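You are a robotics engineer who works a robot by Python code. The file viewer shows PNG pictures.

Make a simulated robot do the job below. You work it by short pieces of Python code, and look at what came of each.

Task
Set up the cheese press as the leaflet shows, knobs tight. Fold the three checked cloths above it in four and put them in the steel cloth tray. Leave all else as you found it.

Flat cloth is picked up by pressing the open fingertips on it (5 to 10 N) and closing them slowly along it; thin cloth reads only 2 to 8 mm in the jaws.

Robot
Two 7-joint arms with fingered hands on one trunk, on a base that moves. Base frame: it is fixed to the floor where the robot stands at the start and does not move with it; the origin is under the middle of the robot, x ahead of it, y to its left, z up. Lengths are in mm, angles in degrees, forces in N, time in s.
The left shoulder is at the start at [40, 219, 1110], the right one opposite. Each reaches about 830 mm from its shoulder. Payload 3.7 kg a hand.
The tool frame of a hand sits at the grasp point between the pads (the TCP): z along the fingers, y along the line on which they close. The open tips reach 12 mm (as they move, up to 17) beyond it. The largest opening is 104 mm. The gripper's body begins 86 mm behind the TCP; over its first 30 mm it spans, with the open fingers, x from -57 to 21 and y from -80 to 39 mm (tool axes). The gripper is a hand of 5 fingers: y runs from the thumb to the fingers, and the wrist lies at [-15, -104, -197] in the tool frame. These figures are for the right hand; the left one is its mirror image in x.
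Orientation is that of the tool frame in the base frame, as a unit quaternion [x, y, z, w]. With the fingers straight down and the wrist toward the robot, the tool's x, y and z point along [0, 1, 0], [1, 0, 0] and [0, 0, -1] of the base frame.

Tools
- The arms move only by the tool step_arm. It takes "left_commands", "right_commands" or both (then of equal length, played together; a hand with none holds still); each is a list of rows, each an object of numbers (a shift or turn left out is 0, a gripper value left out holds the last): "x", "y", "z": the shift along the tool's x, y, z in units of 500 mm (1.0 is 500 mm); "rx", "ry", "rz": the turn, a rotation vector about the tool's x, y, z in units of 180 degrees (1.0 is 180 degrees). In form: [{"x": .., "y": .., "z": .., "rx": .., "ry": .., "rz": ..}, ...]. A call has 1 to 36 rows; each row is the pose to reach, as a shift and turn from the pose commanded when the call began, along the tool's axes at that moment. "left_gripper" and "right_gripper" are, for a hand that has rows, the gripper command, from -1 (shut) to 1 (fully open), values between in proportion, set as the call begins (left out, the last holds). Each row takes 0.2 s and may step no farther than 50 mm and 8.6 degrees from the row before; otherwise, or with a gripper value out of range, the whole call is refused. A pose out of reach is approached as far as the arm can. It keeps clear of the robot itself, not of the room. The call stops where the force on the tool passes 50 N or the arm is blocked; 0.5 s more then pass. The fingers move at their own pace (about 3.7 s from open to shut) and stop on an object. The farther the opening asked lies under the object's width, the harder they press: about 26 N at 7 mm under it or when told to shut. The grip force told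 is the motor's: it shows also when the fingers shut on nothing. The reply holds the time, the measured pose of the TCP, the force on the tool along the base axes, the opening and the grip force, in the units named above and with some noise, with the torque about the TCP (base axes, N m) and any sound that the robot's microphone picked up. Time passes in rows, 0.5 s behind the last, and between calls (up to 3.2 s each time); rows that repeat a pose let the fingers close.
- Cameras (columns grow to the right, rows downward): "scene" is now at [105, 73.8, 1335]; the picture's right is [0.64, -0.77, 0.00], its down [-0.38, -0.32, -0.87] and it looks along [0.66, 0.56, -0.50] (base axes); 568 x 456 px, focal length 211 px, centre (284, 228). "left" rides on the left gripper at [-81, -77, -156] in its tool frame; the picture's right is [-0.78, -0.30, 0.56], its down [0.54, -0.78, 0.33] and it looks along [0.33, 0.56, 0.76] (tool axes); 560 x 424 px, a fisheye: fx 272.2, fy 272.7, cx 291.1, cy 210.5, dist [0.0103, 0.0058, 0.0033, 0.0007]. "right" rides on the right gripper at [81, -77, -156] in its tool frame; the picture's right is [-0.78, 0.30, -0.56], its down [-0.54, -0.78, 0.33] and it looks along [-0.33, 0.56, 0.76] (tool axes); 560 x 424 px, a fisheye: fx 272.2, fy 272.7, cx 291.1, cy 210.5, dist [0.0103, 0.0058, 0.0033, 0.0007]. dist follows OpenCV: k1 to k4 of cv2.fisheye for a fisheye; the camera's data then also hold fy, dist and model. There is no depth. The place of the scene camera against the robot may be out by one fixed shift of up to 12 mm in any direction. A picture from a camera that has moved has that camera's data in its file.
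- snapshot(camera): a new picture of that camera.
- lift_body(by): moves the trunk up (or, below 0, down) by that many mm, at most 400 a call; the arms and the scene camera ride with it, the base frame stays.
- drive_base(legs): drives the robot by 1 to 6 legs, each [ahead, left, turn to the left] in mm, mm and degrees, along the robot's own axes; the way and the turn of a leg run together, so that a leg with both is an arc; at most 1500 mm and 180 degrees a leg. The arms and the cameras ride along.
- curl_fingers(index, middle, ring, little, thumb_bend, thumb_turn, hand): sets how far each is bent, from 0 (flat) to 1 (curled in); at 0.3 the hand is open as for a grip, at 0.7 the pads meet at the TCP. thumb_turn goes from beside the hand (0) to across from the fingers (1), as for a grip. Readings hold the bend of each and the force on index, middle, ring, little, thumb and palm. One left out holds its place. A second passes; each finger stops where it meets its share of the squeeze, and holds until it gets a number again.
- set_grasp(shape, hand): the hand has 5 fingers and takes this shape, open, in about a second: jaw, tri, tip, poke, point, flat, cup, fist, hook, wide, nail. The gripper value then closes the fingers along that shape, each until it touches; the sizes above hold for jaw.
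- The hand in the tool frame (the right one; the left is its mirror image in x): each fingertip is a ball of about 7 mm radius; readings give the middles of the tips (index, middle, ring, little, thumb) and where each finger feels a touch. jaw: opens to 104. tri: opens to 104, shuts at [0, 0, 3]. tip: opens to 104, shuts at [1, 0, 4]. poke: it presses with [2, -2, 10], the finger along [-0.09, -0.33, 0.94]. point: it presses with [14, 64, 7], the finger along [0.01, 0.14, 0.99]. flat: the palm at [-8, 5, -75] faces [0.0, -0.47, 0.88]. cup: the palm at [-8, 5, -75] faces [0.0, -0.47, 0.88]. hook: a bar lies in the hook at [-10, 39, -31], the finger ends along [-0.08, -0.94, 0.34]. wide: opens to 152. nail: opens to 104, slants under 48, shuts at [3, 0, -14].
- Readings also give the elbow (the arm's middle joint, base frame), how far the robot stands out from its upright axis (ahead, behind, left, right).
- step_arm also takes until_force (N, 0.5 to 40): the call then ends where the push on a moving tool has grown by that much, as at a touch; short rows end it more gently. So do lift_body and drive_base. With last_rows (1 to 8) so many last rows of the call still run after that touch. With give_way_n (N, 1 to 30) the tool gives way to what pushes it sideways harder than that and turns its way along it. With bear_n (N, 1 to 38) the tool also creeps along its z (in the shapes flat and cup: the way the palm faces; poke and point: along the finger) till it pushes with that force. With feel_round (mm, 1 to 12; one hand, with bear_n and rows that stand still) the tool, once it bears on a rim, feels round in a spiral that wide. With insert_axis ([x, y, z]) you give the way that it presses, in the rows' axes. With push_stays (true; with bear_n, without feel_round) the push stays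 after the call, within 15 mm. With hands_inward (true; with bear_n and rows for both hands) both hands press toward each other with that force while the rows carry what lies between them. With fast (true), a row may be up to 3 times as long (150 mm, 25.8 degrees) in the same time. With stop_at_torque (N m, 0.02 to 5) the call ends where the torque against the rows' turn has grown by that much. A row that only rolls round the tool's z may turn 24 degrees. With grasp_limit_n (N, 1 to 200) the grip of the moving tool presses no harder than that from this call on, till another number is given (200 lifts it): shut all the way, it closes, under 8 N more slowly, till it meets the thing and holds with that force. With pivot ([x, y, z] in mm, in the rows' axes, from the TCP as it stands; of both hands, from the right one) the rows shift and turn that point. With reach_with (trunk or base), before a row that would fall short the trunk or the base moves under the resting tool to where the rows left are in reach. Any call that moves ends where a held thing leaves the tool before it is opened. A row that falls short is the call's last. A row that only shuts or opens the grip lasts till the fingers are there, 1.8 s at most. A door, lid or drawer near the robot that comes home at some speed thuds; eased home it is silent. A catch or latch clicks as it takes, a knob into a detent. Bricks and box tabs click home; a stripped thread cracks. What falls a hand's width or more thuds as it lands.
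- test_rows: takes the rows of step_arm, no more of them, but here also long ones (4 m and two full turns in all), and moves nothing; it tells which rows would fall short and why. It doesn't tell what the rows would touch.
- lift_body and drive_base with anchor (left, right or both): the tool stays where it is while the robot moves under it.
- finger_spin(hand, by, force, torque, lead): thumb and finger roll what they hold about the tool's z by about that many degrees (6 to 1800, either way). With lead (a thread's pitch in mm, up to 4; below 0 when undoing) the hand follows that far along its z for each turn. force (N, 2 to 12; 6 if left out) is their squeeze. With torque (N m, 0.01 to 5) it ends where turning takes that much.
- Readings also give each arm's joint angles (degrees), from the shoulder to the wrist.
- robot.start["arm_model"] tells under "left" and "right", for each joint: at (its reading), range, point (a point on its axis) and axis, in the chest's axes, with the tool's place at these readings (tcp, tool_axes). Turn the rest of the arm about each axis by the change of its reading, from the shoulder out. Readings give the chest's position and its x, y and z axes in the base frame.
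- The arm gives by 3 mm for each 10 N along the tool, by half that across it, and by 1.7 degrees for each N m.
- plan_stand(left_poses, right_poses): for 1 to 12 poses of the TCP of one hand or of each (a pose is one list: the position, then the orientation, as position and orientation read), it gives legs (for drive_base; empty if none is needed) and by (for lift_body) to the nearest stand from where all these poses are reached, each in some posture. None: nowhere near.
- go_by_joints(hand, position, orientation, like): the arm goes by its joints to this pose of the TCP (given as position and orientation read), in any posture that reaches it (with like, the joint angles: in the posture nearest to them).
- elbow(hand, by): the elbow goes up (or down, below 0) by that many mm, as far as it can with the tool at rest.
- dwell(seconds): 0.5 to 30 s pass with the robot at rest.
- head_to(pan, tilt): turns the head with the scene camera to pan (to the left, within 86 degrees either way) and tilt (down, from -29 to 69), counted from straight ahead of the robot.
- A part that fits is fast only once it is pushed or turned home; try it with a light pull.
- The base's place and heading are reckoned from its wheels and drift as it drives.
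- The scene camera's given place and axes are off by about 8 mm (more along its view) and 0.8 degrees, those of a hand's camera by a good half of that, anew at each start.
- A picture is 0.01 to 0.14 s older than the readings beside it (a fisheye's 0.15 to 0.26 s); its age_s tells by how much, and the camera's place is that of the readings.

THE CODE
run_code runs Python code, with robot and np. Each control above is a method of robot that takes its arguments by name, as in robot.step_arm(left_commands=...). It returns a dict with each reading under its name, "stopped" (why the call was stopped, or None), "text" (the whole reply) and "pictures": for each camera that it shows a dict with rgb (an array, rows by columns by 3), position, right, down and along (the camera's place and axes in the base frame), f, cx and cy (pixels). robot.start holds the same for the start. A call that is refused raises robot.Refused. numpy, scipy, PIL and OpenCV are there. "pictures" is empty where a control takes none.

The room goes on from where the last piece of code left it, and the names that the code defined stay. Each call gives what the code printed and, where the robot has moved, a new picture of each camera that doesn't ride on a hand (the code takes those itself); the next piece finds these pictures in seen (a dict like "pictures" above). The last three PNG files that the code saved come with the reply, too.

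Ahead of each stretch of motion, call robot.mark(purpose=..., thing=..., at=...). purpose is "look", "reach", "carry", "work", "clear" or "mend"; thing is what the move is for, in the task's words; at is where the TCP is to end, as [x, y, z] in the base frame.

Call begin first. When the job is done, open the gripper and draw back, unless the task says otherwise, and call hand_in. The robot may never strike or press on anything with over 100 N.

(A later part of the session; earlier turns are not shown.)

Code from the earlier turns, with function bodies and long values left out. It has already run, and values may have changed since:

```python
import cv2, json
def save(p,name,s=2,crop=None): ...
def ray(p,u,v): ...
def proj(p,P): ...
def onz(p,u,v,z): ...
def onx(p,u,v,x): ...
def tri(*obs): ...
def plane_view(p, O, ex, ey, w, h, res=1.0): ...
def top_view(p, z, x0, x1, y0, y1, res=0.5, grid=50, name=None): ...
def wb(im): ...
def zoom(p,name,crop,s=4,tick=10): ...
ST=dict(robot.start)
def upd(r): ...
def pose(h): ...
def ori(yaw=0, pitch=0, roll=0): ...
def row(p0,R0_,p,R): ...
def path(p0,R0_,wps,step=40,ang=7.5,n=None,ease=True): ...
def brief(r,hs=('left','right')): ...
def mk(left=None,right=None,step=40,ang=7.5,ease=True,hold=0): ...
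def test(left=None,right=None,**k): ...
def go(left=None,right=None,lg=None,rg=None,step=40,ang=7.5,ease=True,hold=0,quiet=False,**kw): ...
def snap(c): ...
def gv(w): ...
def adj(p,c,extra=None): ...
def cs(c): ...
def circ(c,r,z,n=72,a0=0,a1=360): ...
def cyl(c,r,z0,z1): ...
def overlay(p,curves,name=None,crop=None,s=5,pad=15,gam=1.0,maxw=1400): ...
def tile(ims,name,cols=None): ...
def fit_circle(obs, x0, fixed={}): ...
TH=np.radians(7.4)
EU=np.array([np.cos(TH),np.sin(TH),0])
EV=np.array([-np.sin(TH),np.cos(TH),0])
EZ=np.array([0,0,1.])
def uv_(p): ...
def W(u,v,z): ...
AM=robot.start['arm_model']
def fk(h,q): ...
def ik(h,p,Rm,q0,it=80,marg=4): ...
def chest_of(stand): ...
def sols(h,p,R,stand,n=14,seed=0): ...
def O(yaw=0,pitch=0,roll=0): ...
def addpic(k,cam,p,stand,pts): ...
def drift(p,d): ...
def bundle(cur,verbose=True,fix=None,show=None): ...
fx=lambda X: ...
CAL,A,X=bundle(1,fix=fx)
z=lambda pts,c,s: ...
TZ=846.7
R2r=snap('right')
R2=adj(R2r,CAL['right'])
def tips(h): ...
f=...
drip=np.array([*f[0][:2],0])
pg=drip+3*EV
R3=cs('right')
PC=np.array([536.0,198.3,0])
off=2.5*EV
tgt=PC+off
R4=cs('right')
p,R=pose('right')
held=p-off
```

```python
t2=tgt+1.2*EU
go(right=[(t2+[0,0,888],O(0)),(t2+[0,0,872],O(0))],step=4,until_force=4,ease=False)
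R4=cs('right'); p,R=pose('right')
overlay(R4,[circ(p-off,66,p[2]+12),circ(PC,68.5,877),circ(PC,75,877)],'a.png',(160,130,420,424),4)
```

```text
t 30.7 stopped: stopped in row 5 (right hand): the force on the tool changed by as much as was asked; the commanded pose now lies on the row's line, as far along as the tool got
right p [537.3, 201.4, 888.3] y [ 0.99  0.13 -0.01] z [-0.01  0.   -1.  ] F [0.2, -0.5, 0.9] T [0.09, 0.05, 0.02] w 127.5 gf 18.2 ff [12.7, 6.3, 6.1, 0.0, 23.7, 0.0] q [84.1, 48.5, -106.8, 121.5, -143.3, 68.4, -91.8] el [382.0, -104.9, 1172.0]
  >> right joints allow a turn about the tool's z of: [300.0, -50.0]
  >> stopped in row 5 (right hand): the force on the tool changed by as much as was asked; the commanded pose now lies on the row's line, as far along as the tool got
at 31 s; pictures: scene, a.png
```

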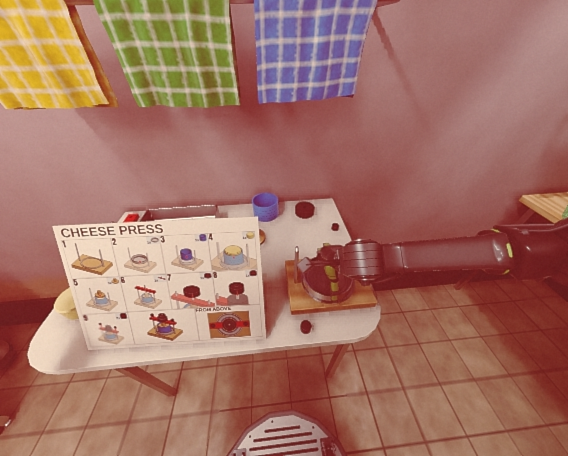

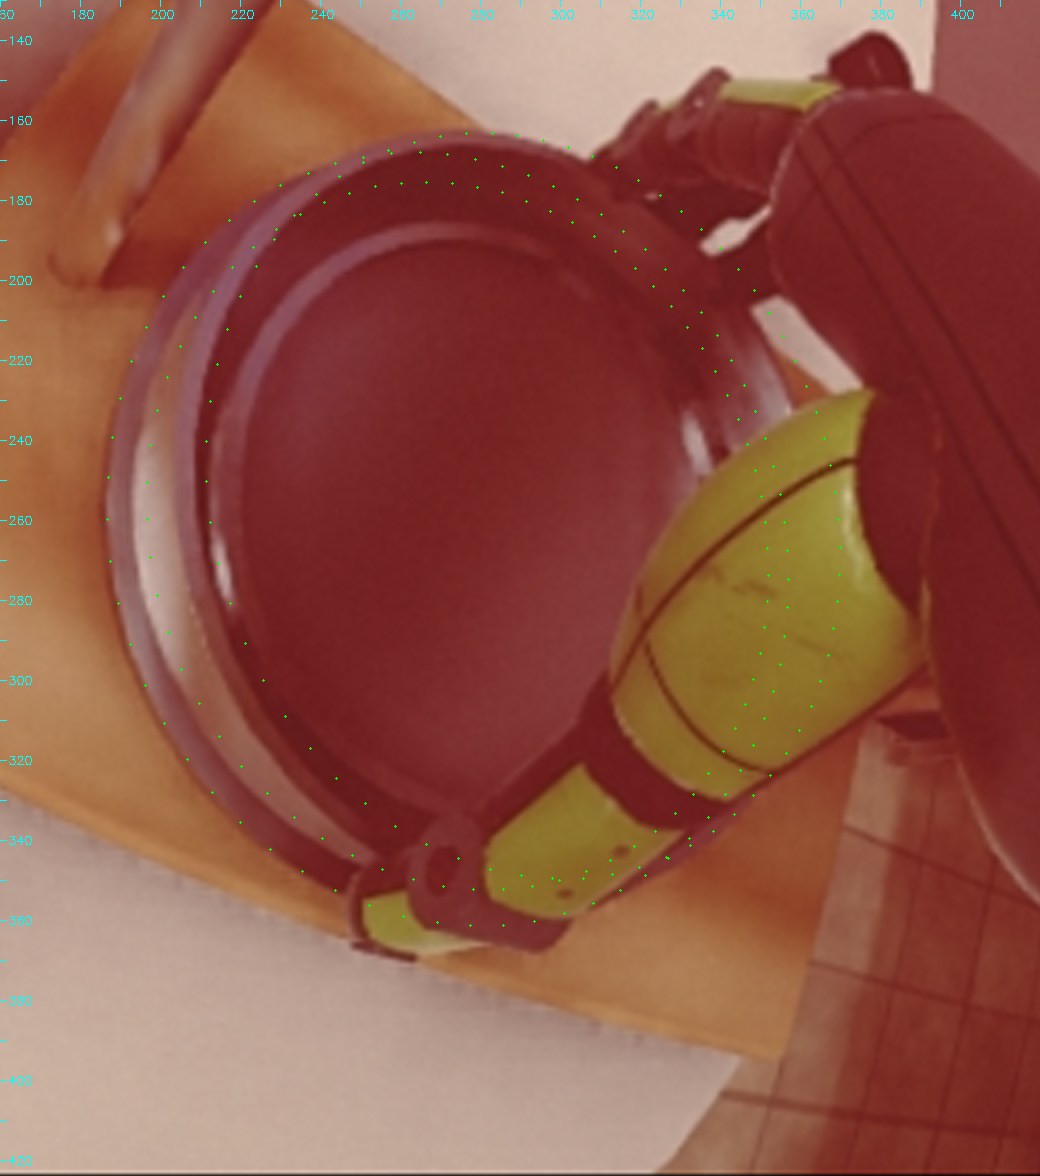

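```python
p,R=pose('right'); t2=p-3*EV; t2[2]=0
go(right=[(t2+[0,0,888.5],O(0)),(t2+[0,0,874],O(0))],step=2.5,until_force=4,ease=False)
R4=cs('right'); p,R=pose('right'); print(ST['right_fingertips'])
overlay(R4,[circ(p-off,66,p[2]+12),circ(PC,68.5,877),circ(PC,75,877)],'a.png',(160,130,420,424),4)
```

```text
t 32.5 stopped: stopped in row 6 (right hand): the force on the tool changed by as much as was asked; the commanded pose now lies on the row's line, as far along as the tool got
right p [538.5, 198.5, 885.6] y [ 0.99  0.13 -0.  ] z [-0.  0. -1.] F [1.2, 0.6, 1.3] T [-0.07, 0.15, -0.07] w 126.4 gf 18.3 ff [13.3, 5.9, 6.4, 0.0, 24.2, 0.1] q [83.7, 48.9, -107.0, 121.4, -144.0, 68.0, -91.8] el [380.0, -107.2, 1169.9]
  >> right joints allow a turn about the tool's z of: [300.0, -50.0]
  >> stopped in row 6 (right hand): the force on the tool changed by as much as was asked; the commanded pose now lies on the row's line, as far along as the tool got
[[7.6, 71.8, -5.3], [-10.7, 72.7, -3.7], [-27.4, 67.1, -3.8], [-43.1, 63.0, -22.8], [0.7, -72.1, -5.0]]
at 32 s; pictures: scene, a.png
```

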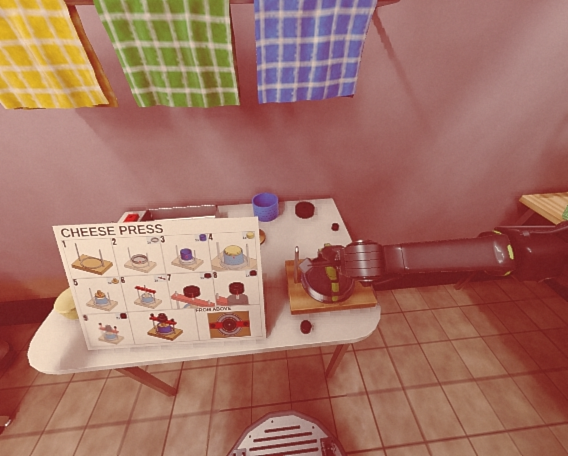

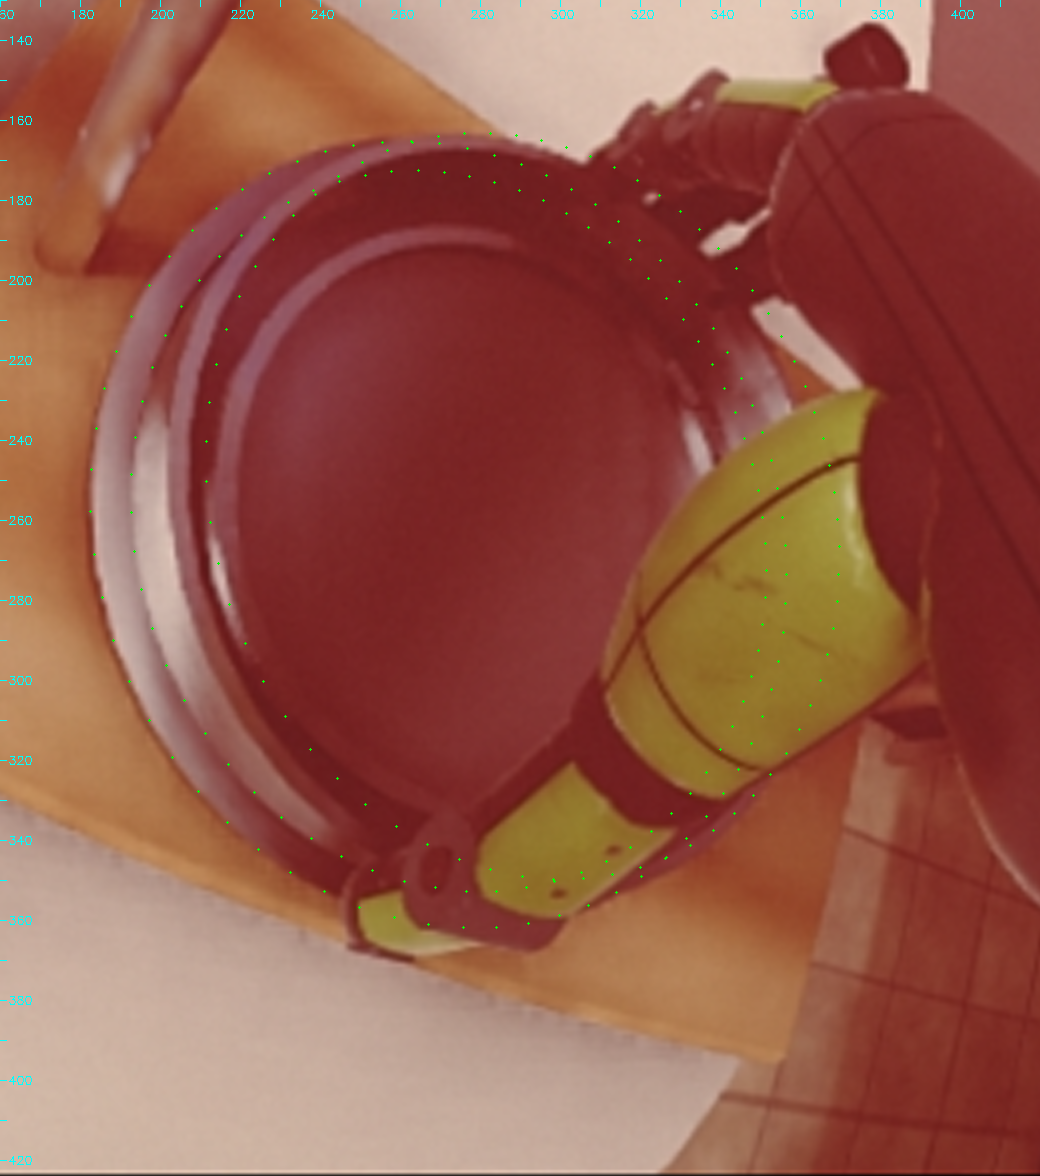

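```python
p,R=pose('right'); t2=p+2*EU; t2[2]=0
go(right=[(t2+[0,0,885],O(0)),(t2+[0,0,874],O(0))],step=2,until_force=4,ease=False)
R4=cs('right'); p,R=pose('right'); print(ST['right_fingertips'])
overlay(R4,[circ(p-off,66,p[2]+12),circ(PC,68.5,877),circ(PC,75,877)],'a.png',(160,130,420,424),4)
zoom(snap('scene'),'b.png',(275,225,385,325),10)
```

```text
t 34.0 stopped: stopped in row 5 (right hand): the force on the tool changed by as much as was asked; the commanded pose now lies on the row's line, as far along as the tool got
right p [539.7, 199.3, 884.6] y [0.99 0.13 0.01] z [ 0.01  0.   -1.  ] F [-0.5, 0.0, 0.0] T [-0.01, -0.05, -0.01] w 126.3 gf 18.3 ff [12.9, 5.9, 6.5, 0.0, 24.7, 0.0] q [83.4, 48.6, -107.0, 121.2, -144.9, 68.2, -91.4] el [380.7, -105.9, 1169.0]
  >> right joints allow a turn about the tool's z of: [300.0, -50.0]
  >> stopped in row 5 (right hand): the force on the tool changed by as much as was asked; the commanded pose now lies on the row's line, as far along as the tool got
[[7.6, 71.8, -5.3], [-10.4, 72.3, -2.5], [-27.4, 66.7, -3.5], [-43.1, 63.0, -22.8], [0.1, -72.4, -4.8]]
at 34 s; pictures: scene, a.png, b.png
```

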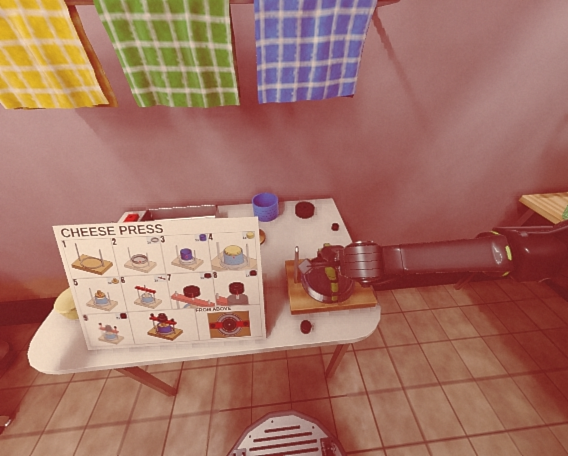

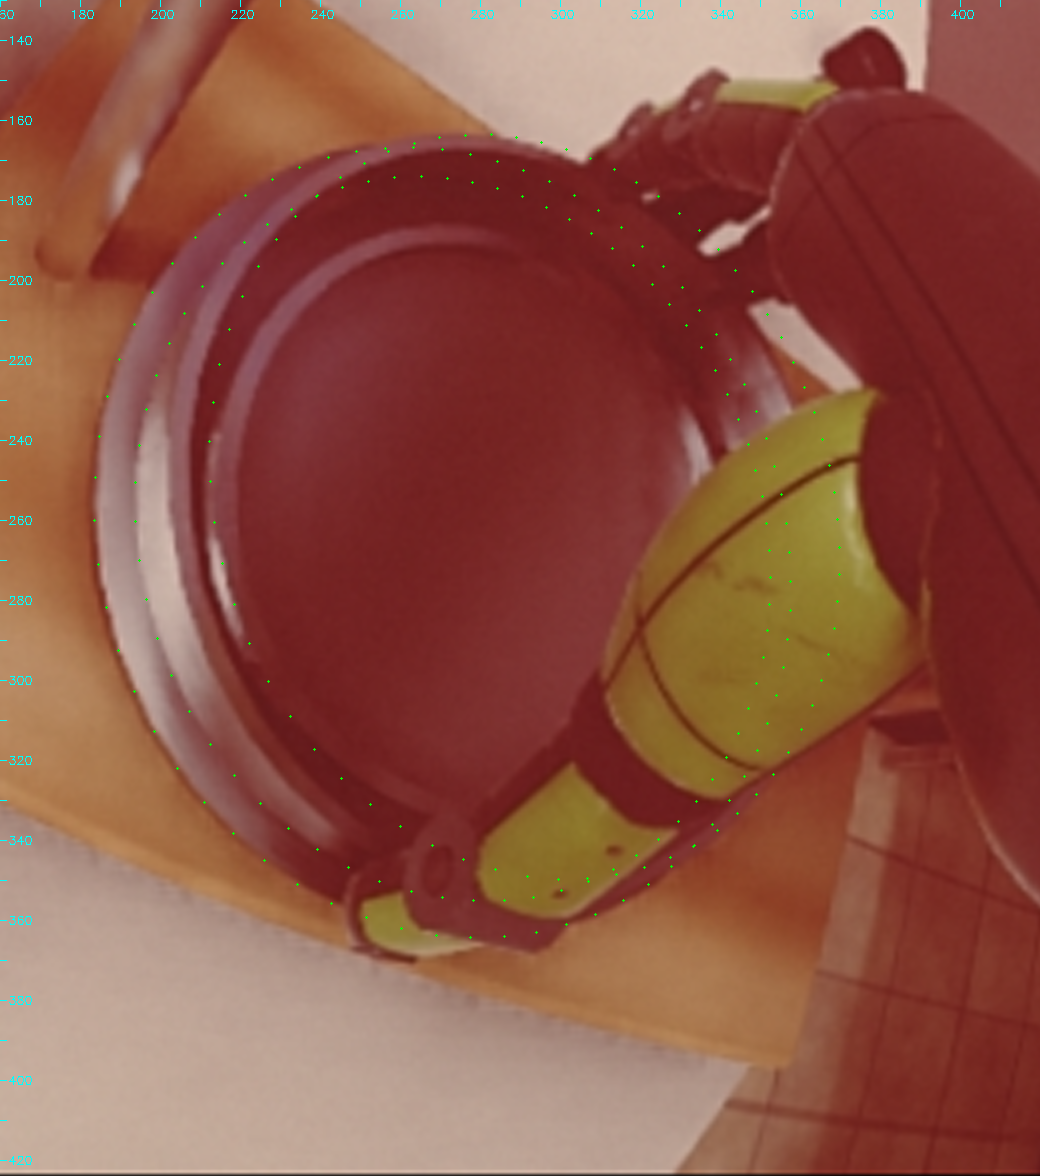

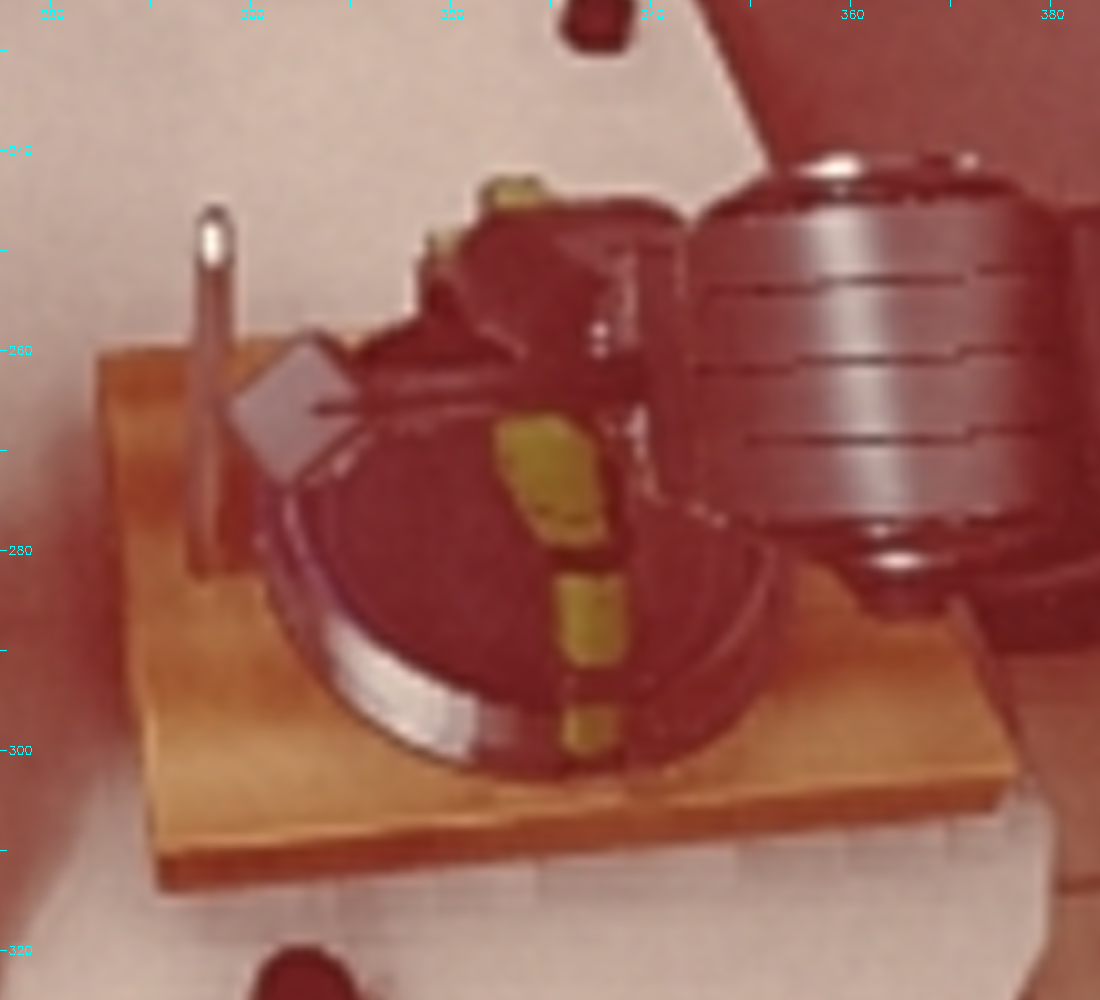

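```python
p,R=pose('right')
r=go(right=[(p-0.6*EU,O(0))],hold=7,bear_n=6)
print(ST['right_fingertips']); print({k:v for k,v in r.items() if 'touch' in k or 'mean' in k})
R4=cs('right'); p,R=pose('right')
overlay(R4,[circ(PC,68.5,877),circ(PC,75,877)],'a.png',(160,130,420,424),4)
print(r['text'])
```

```text
t 35.8 stopped: None
right p [540.1, 199.2, 884.2] y [0.99 0.13 0.01] z [ 0.01  0.   -1.  ] F [0.5, -0.3, 5.8] T [-0.06, -0.1, -0.01] w 126.4 gf 18.1 ff [15.3, 5.4, 6.6, 0.1, 26.2, 0.1] q [83.3, 48.6, -106.9, 121.0, -144.9, 68.0, -91.6] el [380.7, -105.9, 1169.0]
  >> right joints allow a turn about the tool's z of: [300.0, -50.0]
[[6.0, 72.4, -5.2], [-10.4, 72.3, -2.5], [-27.4, 66.7, -3.5], [-43.1, 63.0, -22.8], [1.3, -72.1, -5.4]]
{'left_mean force': [0.02, -0.12, -0.01], 'right_mean force': [-0.12, 0.24, 4.04], 'right_touch': [[7.3, 66.5, -8.2], [-11.2, 66.1, -3.2], [-26.0, 62.2, -5.9], None, [0.7, -65.8, -7.3]]}
clock: 35.8
left_position: [345.0, 910.1, 1113.1]
left_orientation: [0.661, 0.75, 0.0, 0.001]
left_contact_force: [0.2, -0.2, 0.1]
left_mean force: [0.02, -0.12, -0.01]
left_torque: [0.03, 0.03, 0.02]
left_grip_width: 103.7
left_gripper_force: 0.1
left_shape: jaw
left_bend: [0.3, 0.3, 0.3, 0.3, 0.3, 0.97]
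left_finger forces: [0.1, 0.0, 0.1, 0.0, 0.0, 0.0]
left_fingertips: [[-5.6, 58.0, 2.3], [10.9, 59.5, 4.2], [27.6, 59.8, 0.1], [42.7, 56.9, -19.2], [0.3, -59.6, 1.7]]
left_joint angles: [5.5, 67.1, 45.8, 97.6, 71.9, -103.9, -9.2]
left_elbow: [64.1, 823.0, 1092.1]
right_position: [540.1, 199.2, 884.2]
right_orientation: [0.659, 0.752, 0.003, 0.002]
right_contact_force: [0.5, -0.3, 5.8]
right_mean force: [-0.12, 0.24, 4.04]
right_torque: [-0.06, -0.1, -0.01]
right_grip_width: 126.4
right_gripper_force: 18.1
right_shape: wide
right_bend: [0.23, 0.23, 0.25, 0.22, 0.0, 1.0]
right_finger forces: [15.3, 5.4, 6.6, 0.1, 26.2, 0.1]
right_fingertips: [[6.0, 72.4, -5.2], [-10.4, 72.3, -2.5], [-27.4, 66.7, -3.5], [-43.1, 63.0, -22.8], [1.3, -72.1, -5.4]]
right_touch: [[7.3, 66.5, -8.2], [-11.2, 66.1, -3.2], [-26.0, 62.2, -5.9], -, [0.7, -65.8, -7.3]]
right_joint angles: [83.3, 48.6, -106.9, 121.0, -144.9, 68.0, -91.6]
right_elbow: [380.7, -105.9, 1169.0]
right joints allow a turn about the tool's z of: [300.0, -50.0]
trunk travel left (down, up): [-437.0, 34.0]
robot x, y, heading: [64.6, 305.1, 7.3]
stands out: [540.0, 320.0, 630.0, 510.0]
chest position: [66.1, 303.8, 1200.0]
chest axes: [[0.9921, 0.1258, -0.0009], [-0.1258, 0.9921, -0.0014], [0.0007, 0.0015, 1.0]]
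head pan, tilt: [-5.0, 42.0]
at 36 s; pictures: scene, a.png
```

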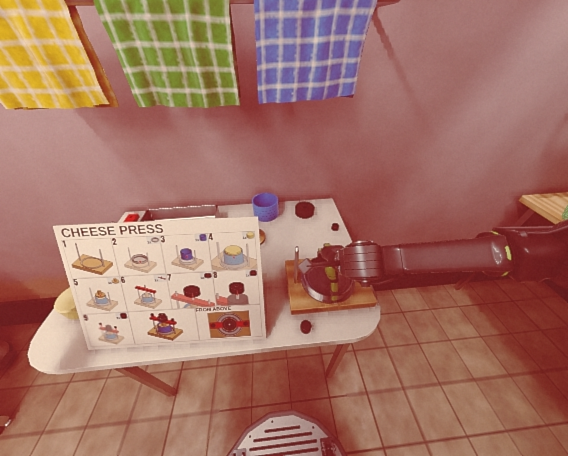

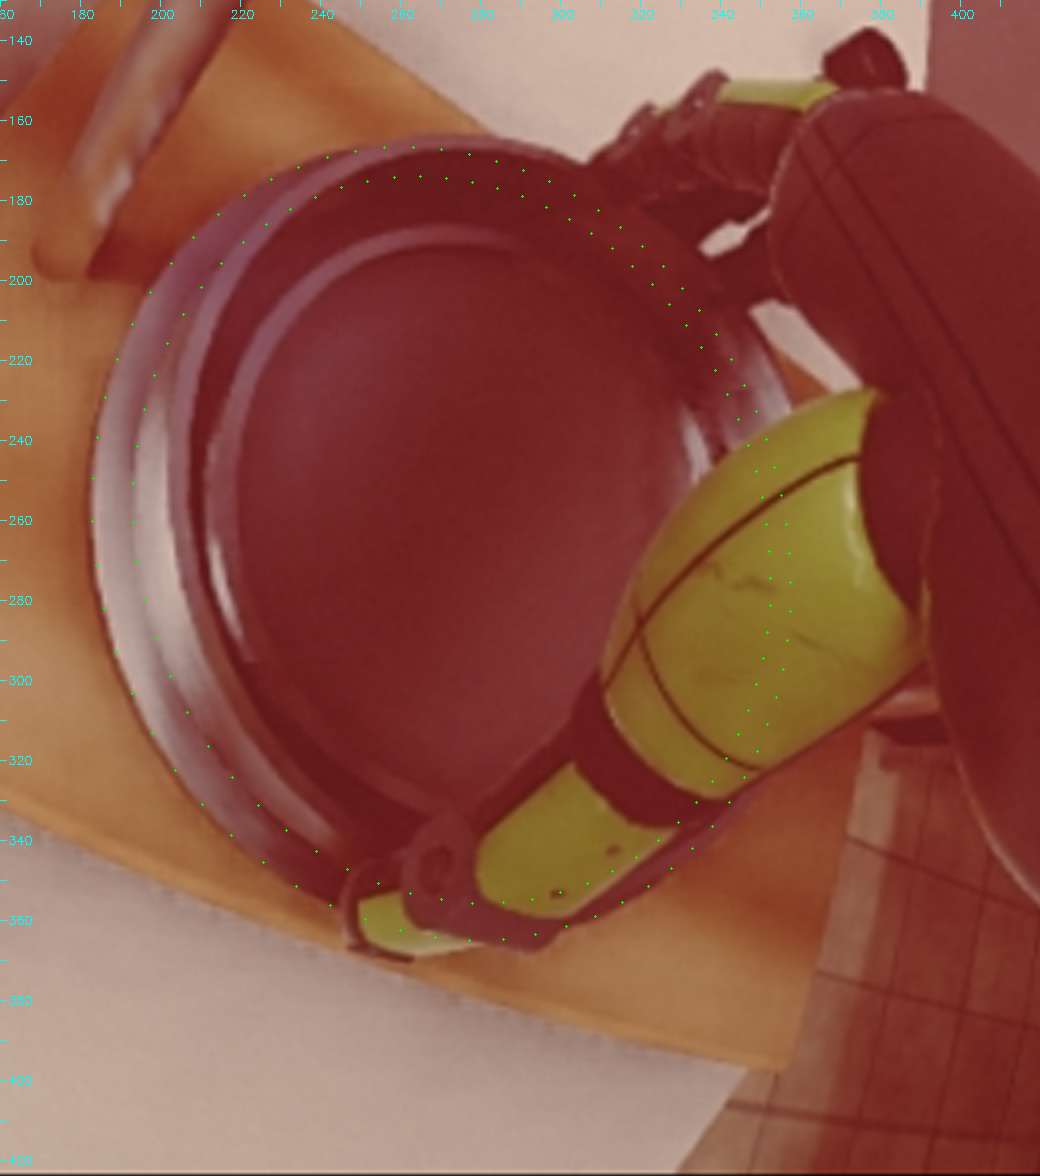

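```python
p,R=pose('right'); PC1=p-off
robot.mark(purpose="clear",thing="drip tray of the cheese press",at=[round(p[0]),round(p[1]),990])
go(right=[(p+[0,0,1.5],O(0))],rg=148/76-1,hold=2,quiet=True)
go(right=[(p+[0,0,110],O(0))])
R5r=snap('right'); R5=adj(R5r,CAL['right'])
overlay(R5,[circ(PC,68.5,877),circ(PC,75,877),circ(PC,66,892)],'a.png',(110,140,360,400),5)
zoom(snap('scene'),'b.png',(275,225,385,325),10)
```

```text
t 38.7 stopped: None
right p [541.3, 199.4, 993.7] y [ 0.99  0.13 -0.  ] z [-0. -0. -1.] F [0.2, 0.1, 0.3] T [-0.02, 0.04, 0.0] w 147.8 gf 0.0 ff [0.1, 0.0, 0.0, 0.0, 0.0, 0.1] q [96.0, 51.0, -98.8, 125.2, -125.7, 75.8, -99.8] el [373.9, -115.1, 1220.0]
  >> right joints allow a turn about the tool's z of: [300.0, -50.0]
at 39 s; pictures: scene, a.png, b.png
```

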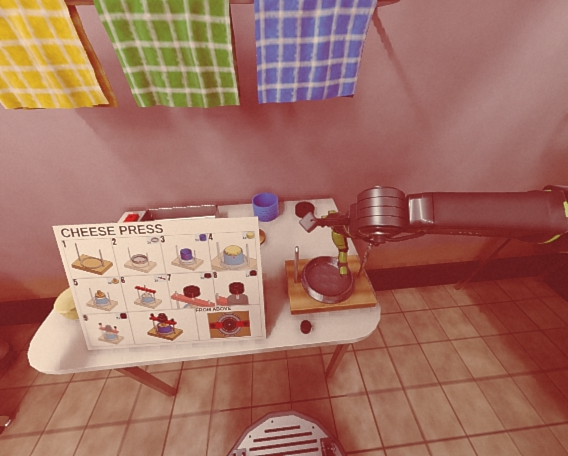

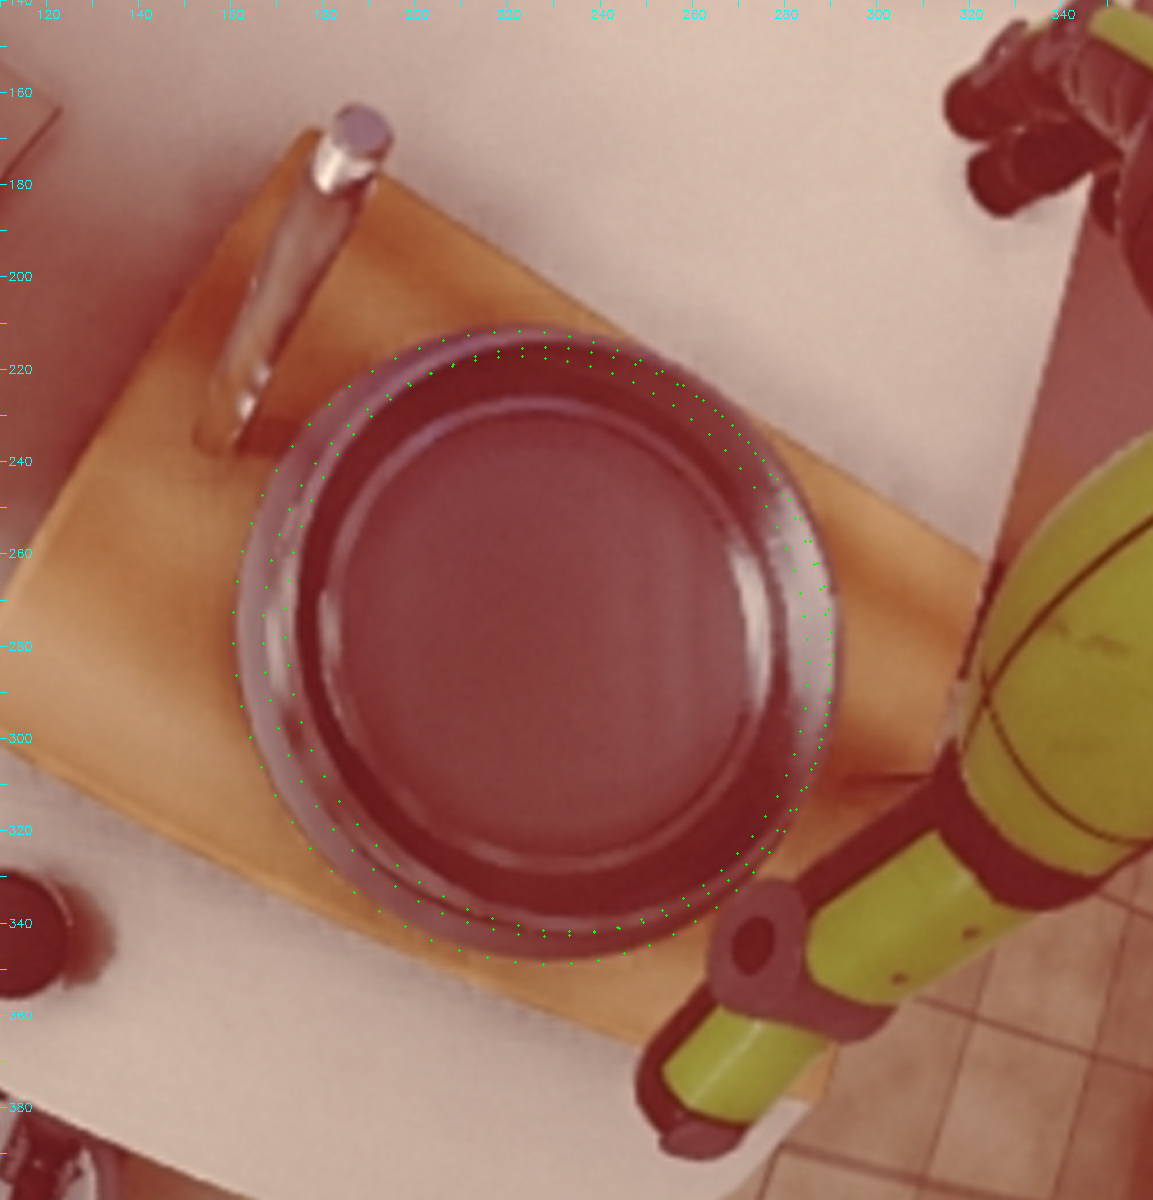

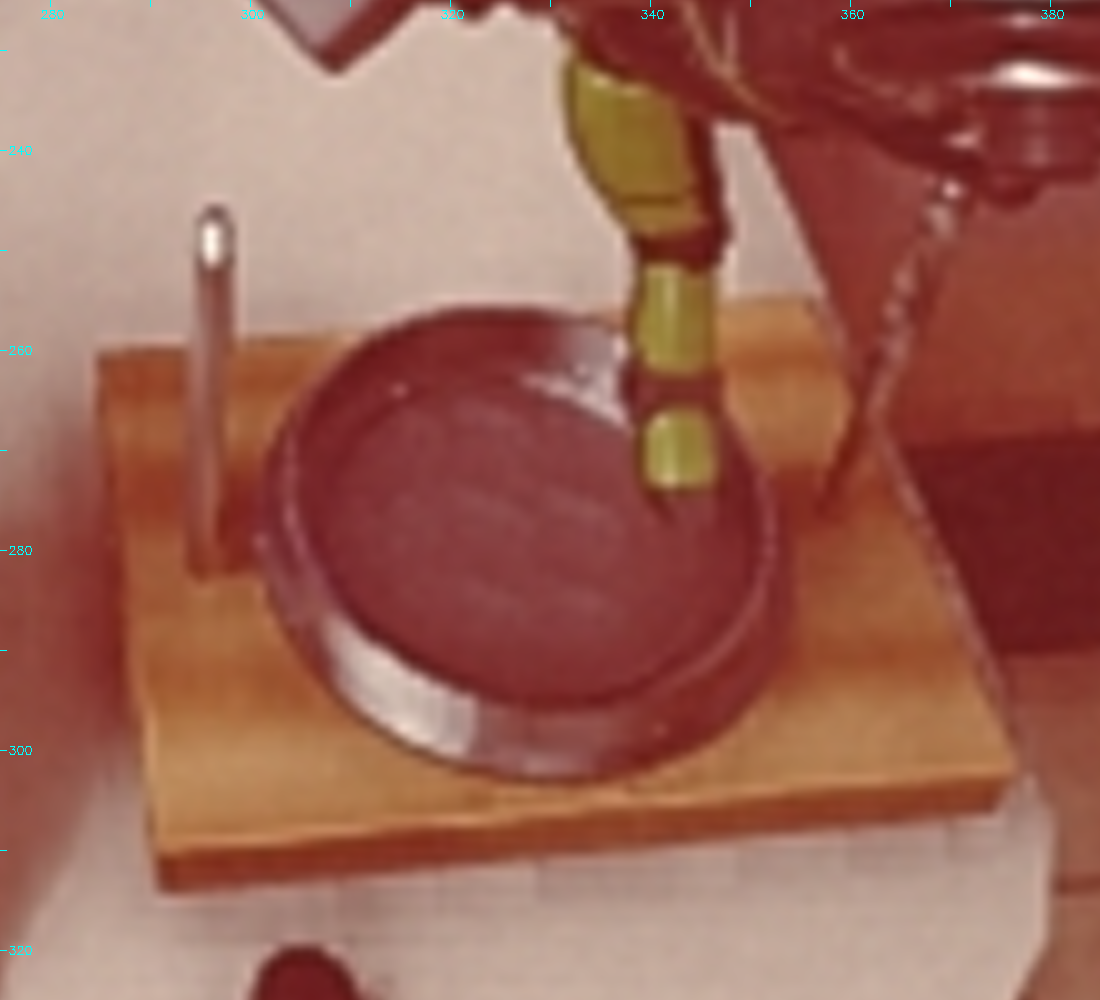

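```python
def polar(p,c,zz,r0,r1,res=0.1):
    a,rr=np.meshgrid(np.radians(np.arange(0,360,0.4)),np.arange(r1,r0,-res))
    P=np.stack([c[0]+rr*np.cos(a+TH),c[1]+rr*np.sin(a+TH),np.full(a.shape,zz,float)],-1)
    uv=np.nan_to_num(proj(p,P),nan=-10).astype(np.float32)
    im=cv2.remap(np.asarray(p['rgb']).astype(np.uint8),uv[...,0],uv[...,1],cv2.INTER_CUBIC)
    for r_ in range(int(np.ceil(r0/5))*5,int(r1),5):
        y=int((r1-r_)/res); im[y,::12]=(0,255,0); cv2.putText(im,str(r_),(2,y),0,0.4,(0,255,255),1)
    for an in range(0,360,45): cv2.putText(im,str(an),(int(an/0.4),12),0,0.4,(255,255,0),1)
    return im
S7=cs('scene')
tile([polar(R5,PC,897,55,82),polar(R5,PC,877,55,82),polar(S7,PC,897,55,82),polar(A['R1'],PC,877,55,82)],'a.png',1)
print(uv_(tri((R5,187.5,168.5),(A['R1'],116.7,370.9))[0]),uv_(tri((R5,156.5,235),(A['R1'],121.1,344.4),(A['R0'],110.2,93))[0]))
```

```text
Traceback (most recent call last):
  File "code29", line 12, in <module>
    tile([polar(R5,PC,897,55,82),polar(R5,PC,877,55,82),polar(S7,PC,897,55,82),polar(A['R1'],PC,877,55,82)],'a.png',1)
          ~~~~~^^^^^^^^^^^^^^^^^
  File "code29", line 8, in polar
    y=int((r1-r_)/res); im[y,::12]=(0,255,0); cv2.putText(im,str(r_),(2,y),0,0.4,(0,255,255),1)
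                        ~~^^^^^^^^
IndexError: index 270 is out of bounds for axis 0 with size 270
at 39 s; pictures: none, as the robot has not moved
```

```python
def polar(p,c,zz,r0,r1,res=0.1):
    a,rr=np.meshgrid(np.radians(np.arange(0,360,0.4)),np.arange(r1,r0,-res))
    P=np.stack([c[0]+rr*np.cos(a+TH),c[1]+rr*np.sin(a+TH),np.full(a.shape,zz,float)],-1)
    uv=np.nan_to_num(proj(p,P),nan=-10).astype(np.float32)
    im=cv2.remap(np.asarray(p['rgb']).astype(np.uint8),uv[...,0],uv[...,1],cv2.INTER_CUBIC)
    for r_ in range(int(np.ceil(r0/5))*5,int(r1),5):
        y=min(int((r1-r_)/res),im.shape[0]-1); im[y,::12]=(0,255,0); cv2.putText(im,str(r_),(2,y),0,0.4,(0,255,255),1)
    for an in range(0,360,45): cv2.putText(im,str(an),(int(an/0.4),12),0,0.4,(255,255,0),1)
    return im
tile([polar(R5,PC,897,55,82),polar(R5,PC,877,55,82),polar(S7,PC,897,55,82),polar(A['R1'],PC,877,55,82)],'a.png',1)
print(uv_(tri((R5,187.5,168.5),(A['R1'],116.7,370.9))[0]),uv_(tri((R5,156.5,235),(A['R1'],121.1,344.4),(A['R0'],110.2,93))[0]))
```

```text
[ 557.3  218.9 1020.5] [558.1 218.6 871.9]
at 39 s; pictures: a.png
```

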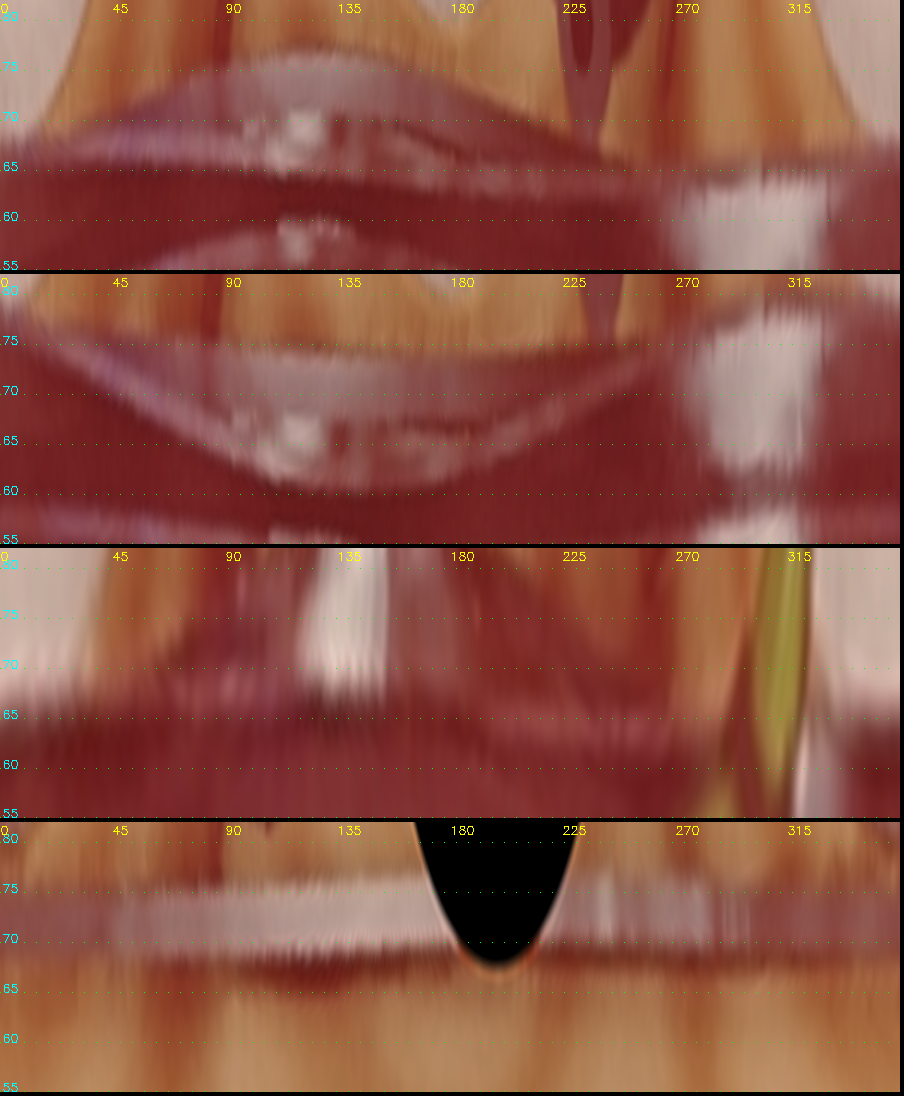

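```python
def base_uv():
    b=ST['robot x, y, heading']; return uv_([b[0],b[1],0])[:2],b[2]
def drive_to(u,v,head=7.4,**kw):
    b=ST['robot x, y, heading']; d=W(u,v,0)[:2]-np.array(b[:2]); dth=head-b[2]
    if abs(dth)<0.6: dth=0
    a=np.radians(b[2]+dth/2); k=1 if dth==0 else np.radians(dth/2)/np.sin(np.radians(dth/2))
    leg=[float(k*(d[0]*np.cos(a)+d[1]*np.sin(a))),float(k*(-d[0]*np.sin(a)+d[1]*np.cos(a))),float(dth)]
    r=upd(robot.drive_base(legs=[leg],**kw)); print('drive',np.round(leg,1),r['stopped'],base_uv())
    for l in r['text'].split('\n'):
        if 'sound' in l or 'bump' in l: print(l)
    return r
PC=np.array([538.0,198.0,0])
OM=O(70,0,-20)
print(base_uv(), sols('right',W(908.5,292,888),OM,(235,350,7.4,1200),6))
robot.mark(purpose="reach",thing="blue mould",at=W(908,292,888).round().tolist())
w=[(W(620,140,1035),O(20,0,-6)),(W(755,228,985),OM)]
t=test(right=w)
if 'every row' in t['text']:
    go(right=w,rg=128/76-1)
    drive_to(235,350)
    R6r=snap('right'); R6=adj(R6r,CAL['right'])
    mould=W(908.5,292.1,0)
    overlay(R6,cyl(mould,50,TZ,913)+cyl(W(899.8,134.3,0),39,TZ,873)+cyl(W(769.5,344,0),45,TZ,857)+[t[None] for t in tips('right')],'a.png',(60,60,460,424),3.3)
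    print(uv_(pose('right')[0]))
```

```text
(array([103.4, 294.2]), 7.3) [(array([  59.,    7.,  -40.,   51., -127.,   60.,  125.]), array([ 553.,  101., 1049.]), np.float64(30.0)), (array([  97.,    6., -143.,   51.,  -12.,   21.,  104.]), array([ 591.,  105., 1223.]), np.float64(4.0)), (array([ 53.,  -5.,  -9.,  51.,  28., -70., -67.]), array([ 538.,  160., 1026.]), np.float64(18.0))]
11 rows: right hand would fall short: row 8, 9, 10, 11 (row 8: joint 7 at its end (1 is at the shoulder); short by 11.0 mm and 3.0 degrees; another posture of the arm reaches the last pose; with reach_with the robot looks for a place from which the rows are in reach)
right fingertips at the last pose, as now bent (base frame): [[727.0, 403.0, 994.0], [743.0, 401.0, 998.0], [757.0, 397.0, 1009.0], [765.0, 390.0, 1033.0], [696.0, 244.0, 998.0]]
at 39 s; pictures: scene
```

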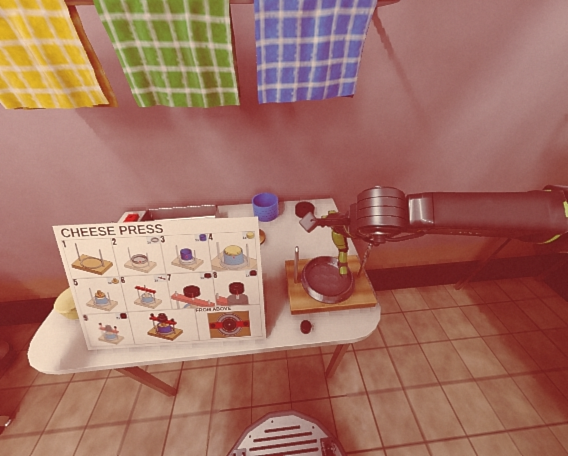

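```python
def seg(a,b,r,n=5): return [list(np.array(a,float)+(np.array(b,float)-np.array(a,float))*t)+[r] for t in np.linspace(0,1,n)]
def hand_cloud(h,w=104):
    y=w/2+7; zt=3 if w<=104 else 3-(w-104)*16/48
    s=[]
    for x,dz in((6,0),(-11,0),(-28,-4),(-43,-21)):
        s+=seg((x,y,zt+dz),(x+2,min(y+6,30+y*.6),-35+dz/2),9,3)+seg((x+2,min(y+6,30+y*.6),-35+dz/2),(x+2,28,-80),11,4)
    s+=seg((0,-y,zt),(0,-y*.7-15,-45),10,4)+seg((0,-y*.7-15,-45),(0,-35,-95),17,4)
    for x in(2,-18,-38): s+=seg((x,20,-80),(x*.6-6,-45,-130),21,5)
    s+=seg((-15,-62,-142),(-15,-104,-197),42,4)+[[-15,-104,-197,56],[81,-77,-156,27]]+seg((75,-85,-165),(20,-95,-175),13,4)
    s=np.array(s)
    if h=='left': s[:,0]*=-1
    return s
def d_box(P,lo,hi):
    q=np.maximum(np.array(lo)-P,P-np.array(hi)); return np.linalg.norm(np.maximum(q,0),axis=1)+np.minimum(q.max(1),0)
def d_cyl(P,c,r,z0,z1):
    a=np.hypot(P[:,0]-c[0],P[:,1]-c[1])-r; b=np.maximum(z0-P[:,2],P[:,2]-z1); return np.hypot(np.maximum(a,0),np.maximum(b,0))+np.minimum(np.maximum(a,b),0)
LO=np.array([425,308,847.]);LA=np.array([15.5,417,0.]);LB=np.array([149,-6,260.])
def d_leaf(P):
    a=np.clip((P-LO)@LA/(LA@LA),0,1);b=np.clip((P-LO)@LB/(LB@LB),0,1); return np.linalg.norm(P-LO-a[:,None]*LA-b[:,None]*LB,axis=1)
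OBST={'leaflet':d_leaf,'leafback':lambda P:d_box(P,(560,305,846),(620,720,1000)),'rodL':lambda P:d_cyl(P,(557,219),5,870,1020),'rodR':lambda P:d_cyl(P,(557,36),5,870,1020),
'wall':lambda P:985-P[:,0],'table':lambda P:d_box(P,(402,-5,820),(985,885,847)),'base':lambda P:d_box(P,(476,16,846),(638,240,873)),
'cloths':lambda P:d_box(P,(790,20,1265),(850,870,1452)),'tray':lambda P:d_box(P,(715,480,846),(930,765,895))}
Muv=np.array([EU,EV,EZ])
def clear(h,p,R,w=104,elbow=None,sh=None,skip=()):
    c=hand_cloud(h,w); Rm=R if isinstance(R,np.ndarray) else R.as_matrix(); P=c[:,:3]@Rm.T+p; r=c[:,3]
    if elbow is not None:
        wr=P[-6]; s=np.array(seg(wr,elbow,48,7)+[list(elbow)+[68]]+seg(elbow,sh,58,5)); P=np.vstack([P,s[:,:3]]); r=np.concatenate([r,s[:,3]])
    P=P@Muv.T
    return {k:float((f(P)-r).min()) for k,f in OBST.items() if k not in skip}
def chest(): return np.array(ST['chest position'],float),np.array(ST['chest axes'],float).T
def clear_q(h,q,w=104,ch=None,skip=()):
    c,C=ch or chest(); P,M,pts,_=fk(h,q); return clear(h,C@P+c,C@M,w,C@pts[3]+c,C@pts[1]+c,skip)
def mins(L,th=60):
    o={k:round(min(d[k] for d in L)) for k in L[0]}; return {k:v for k,v in o.items() if v<th}
def follow(h,poses,q0,ch=None,w=104,skip=()):
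    c,C=ch or chest(); q=np.array(q0,float); L=[];worst=0; rg=np.array(AM[h]['range']); mg=99;Q=[]
    for p,R in poses:
        q,e=ik(h,C.T@(p-c),C.T@R.as_matrix(),q,marg=2); worst=max(worst,e); L.append(clear_q(h,q,w,(c,C),skip)); mg=min(mg,np.minimum(q-rg[:,0],rg[:,1]-q).min()); Q.append(q)
    return dict(q=q.round(),err=round(worst,3),margin=round(mg),clear=mins(L))
def nullspace(h,p,R,ch=None,n=40):
    c,C=ch or chest(); rs=np.random.RandomState(1); rg=np.array(AM[h]['range']); out=[]
    for i in range(n):
        q,e=ik(h,C.T@(p-c),C.T@R.as_matrix(),rg[:,0]+(rg[:,1]-rg[:,0])*(0.1+0.8*rs.rand(7)))
        if e<3e-3: out.append(q)
    return out
pA=W(575,128,1050); qA=follow('right',[(pA,O(0))],ST['right_joint angles'])['q']; print(qA)
pB=W(745,215,1010)
for q in nullspace('right',pB,OM):
    if q[5]<0 and q[4]>0:
        L=[clear_q('right',qA+(q-qA)*t,128) for t in np.linspace(0,1,25)]
        dev=max(np.linalg.norm(chest()[1]@fk('right',qA+(q-qA)*t)[0]+chest()[0]-(pA+(pB-pA)*t)) for t in np.linspace(0,1,25))
        print(q.round(),mins(L),round(dev))
```

```text
[ 102.   50.  -95.  122. -116.   79. -105.]
[ 57. -18.  14.  71.   6. -96. -74.] {'leaflet': 42, 'cloths': -40} 558
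[ 117.   14. -143.   71.  158.  -23.  -62.] {'leaflet': -8, 'leafback': 41, 'rodL': -10} 249
[ 87.  27. -85.  71.  88. -51. -33.] {'leaflet': -9, 'leafback': 43, 'rodL': 12, 'cloths': -2} 282
[ 72.  22. -57.  71.  69. -67. -37.] {'leaflet': -4, 'leafback': 58, 'rodL': 38, 'cloths': -20} 335
[ 72.  22. -56.  71.  68. -67. -37.] {'leaflet': -2, 'leafback': 58, 'rodL': 39, 'cloths': -20} 338
[ 75.  23. -62.  71.  72. -64. -36.] {'leaflet': -4, 'leafback': 55, 'rodL': 33, 'cloths': -21} 324
[ 75.  24. -63.  71.  72. -64. -35.] {'leaflet': -5, 'leafback': 54, 'rodL': 32, 'cloths': -22} 323
at 39 s; pictures: none, as the robot has not moved
```

```python
for st in [(240,380,7.4,1200),(245,400,7.4,1150),(240,350,17.4,1200)]:
  for yaw in (-40,-50):
    ch=chest_of(st); d=W(st[0]-103.4,st[1]-294.2,st[3]-1200)
    a=follow('right',path(*pose('right'),[(W(620,135,1035),O(-10)),(W(880,285,1000)-d,O(yaw))]),ST['right_joint angles'],w=122)
    b=follow('right',path(W(880,285,1000),O(yaw),[(W(908.5,292,893),O(yaw))]),a['q'],ch,w=122)
    print(st,yaw,a,'\n     ',b)
```

```text
(240, 380, 7.4, 1200) -40 {'q': array([  94.,   10.,  -98.,   63., -121.,   88.,  -85.]), 'err': np.float64(0.001), 'margin': 22, 'clear': {'rodL': 51}} 
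      {'q': array([  83.,    1., -101.,   43., -125.,   75.,  -88.]), 'err': np.float64(0.001), 'margin': 24, 'clear': {'wall': 6, 'table': 39, 'cloths': 30}}
(240, 380, 7.4, 1200) -50 {'q': array([  93.,    6.,  -98.,   56., -120.,   93.,  -80.]), 'err': np.float64(0.0), 'margin': 22, 'clear': {'rodL': 49}} 
      {'q': array([  82.,   -5., -101.,   32., -124.,   79.,  -85.]), 'err': np.float64(0.002), 'margin': 18, 'clear': {'leaflet': 41, 'wall': 14, 'table': 39, 'cloths': 30}}
(245, 400, 7.4, 1150) -40 {'q': array([  99.,   14.,  -96.,   66., -118.,   91.,  -88.]), 'err': np.float64(0.0), 'margin': 22, 'clear': {'rodL': 54, 'cloths': 56}} 
      {'q': array([  88.,    8., -100.,   53., -123.,   80.,  -88.]), 'err': np.float64(0.002), 'margin': 26, 'clear': {'wall': 6, 'table': 39, 'cloths': 30}}
(245, 400, 7.4, 1150) -50 {'q': array([  98.,   10.,  -96.,   60., -117.,   96.,  -82.]), 'err': np.float64(0.0), 'margin': 19, 'clear': {'rodL': 53, 'cloths': 44}} 
      {'q': array([  88.,    3., -100.,   45., -122.,   84.,  -83.]), 'err': np.float64(0.001), 'margin': 21, 'clear': {'leaflet': 57, 'rodL': 57, 'wall': 14, 'table': 39, 'cloths': 30}}
(240, 350, 17.4, 1200) -40 {'q': array([  94.,    5.,  -98.,   58., -120.,   88.,  -85.]), 'err': np.float64(0.001), 'margin': 22, 'clear': {'rodL': 48}} 
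      {'q': array([  84.,   15., -102.,   57., -125.,   80.,  -79.]), 'err': np.float64(0.0), 'margin': 25, 'clear': {'wall': 6, 'table': 39, 'cloths': 30}}
(240, 350, 17.4, 1200) -50 {'q': array([  93.,    0.,  -98.,   51., -119.,   93.,  -80.]), 'err': np.float64(0.001), 'margin': 22, 'clear': {'rodL': 46}} 
      {'q': array([  83.,   10., -102.,   50., -123.,   85.,  -74.]), 'err': np.float64(0.0), 'margin': 20, 'clear': {'wall': 14, 'table': 39, 'cloths': 30}}
at 39 s; pictures: none, as the robot has not moved
```

```python
OM=O(-50); d=W(242-103.4,365-294.2,0)
w=[(W(625,135,1030),O(-8)),(W(885,288,975)-d,OM)]
print(follow('right',path(*pose('right'),w),ST['right_joint angles'],w=135))
t=test(right=w)
if 'every row' in t['text']:
    go(right=w,rg=122/76-1)
    drive_to(242,365)
    R6r=snap('right'); R6=adj(R6r,CAL['right'])
    mould=W(908.5,292.1,0)
    overlay(R6,cyl(mould,50,TZ,913)+cyl(W(899.8,134.3,0),39,TZ,873)+cyl(W(769.5,344,0),45,TZ,857)+[t[None] for t in tips('right')],'a.png',(60,60,460,424),3.3)
    print(uv_(pose('right')[0]),ST['right_grip_width'],ST['right_elbow'])
```

```text
{'q': array([  91.,    2.,  -98.,   51., -121.,   91.,  -79.]), 'err': np.float64(0.001), 'margin': 23, 'clear': {'leaflet': 56, 'rodL': 46}}
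9 rows: every row is in reach
right fingertips at the last pose, as now bent (base frame): [[775.0, 261.0, 988.0], [765.0, 247.0, 986.0], [753.0, 235.0, 991.0], [737.0, 226.0, 1011.0], [652.0, 366.0, 988.0]]
t 41.0 stopped: None
right p [712.1, 310.6, 973.5] y [ 0.73 -0.68  0.  ] z [-0. -0. -1.] F [-0.1, 0.0, 0.2] T [-0.01, -0.01, 0.01] w 123.9 gf 0.0 ff [0.0, 0.1, 0.1, 0.0, 0.1, 0.0] q [91.2, 2.5, -99.3, 52.4, -119.9, 90.5, -78.4] el [447.2, 136.0, 1203.1]
  >> right joints allow a turn about the tool's z of: [20.0, -80.0]
drive [138.5  71.    0. ] None (array([244.1, 361.2]), 7.1)
[887.2 286.6 973.7] 123.9 [577.0, 222.9, 1204.0]
at 43 s; pictures: scene, a.png
```

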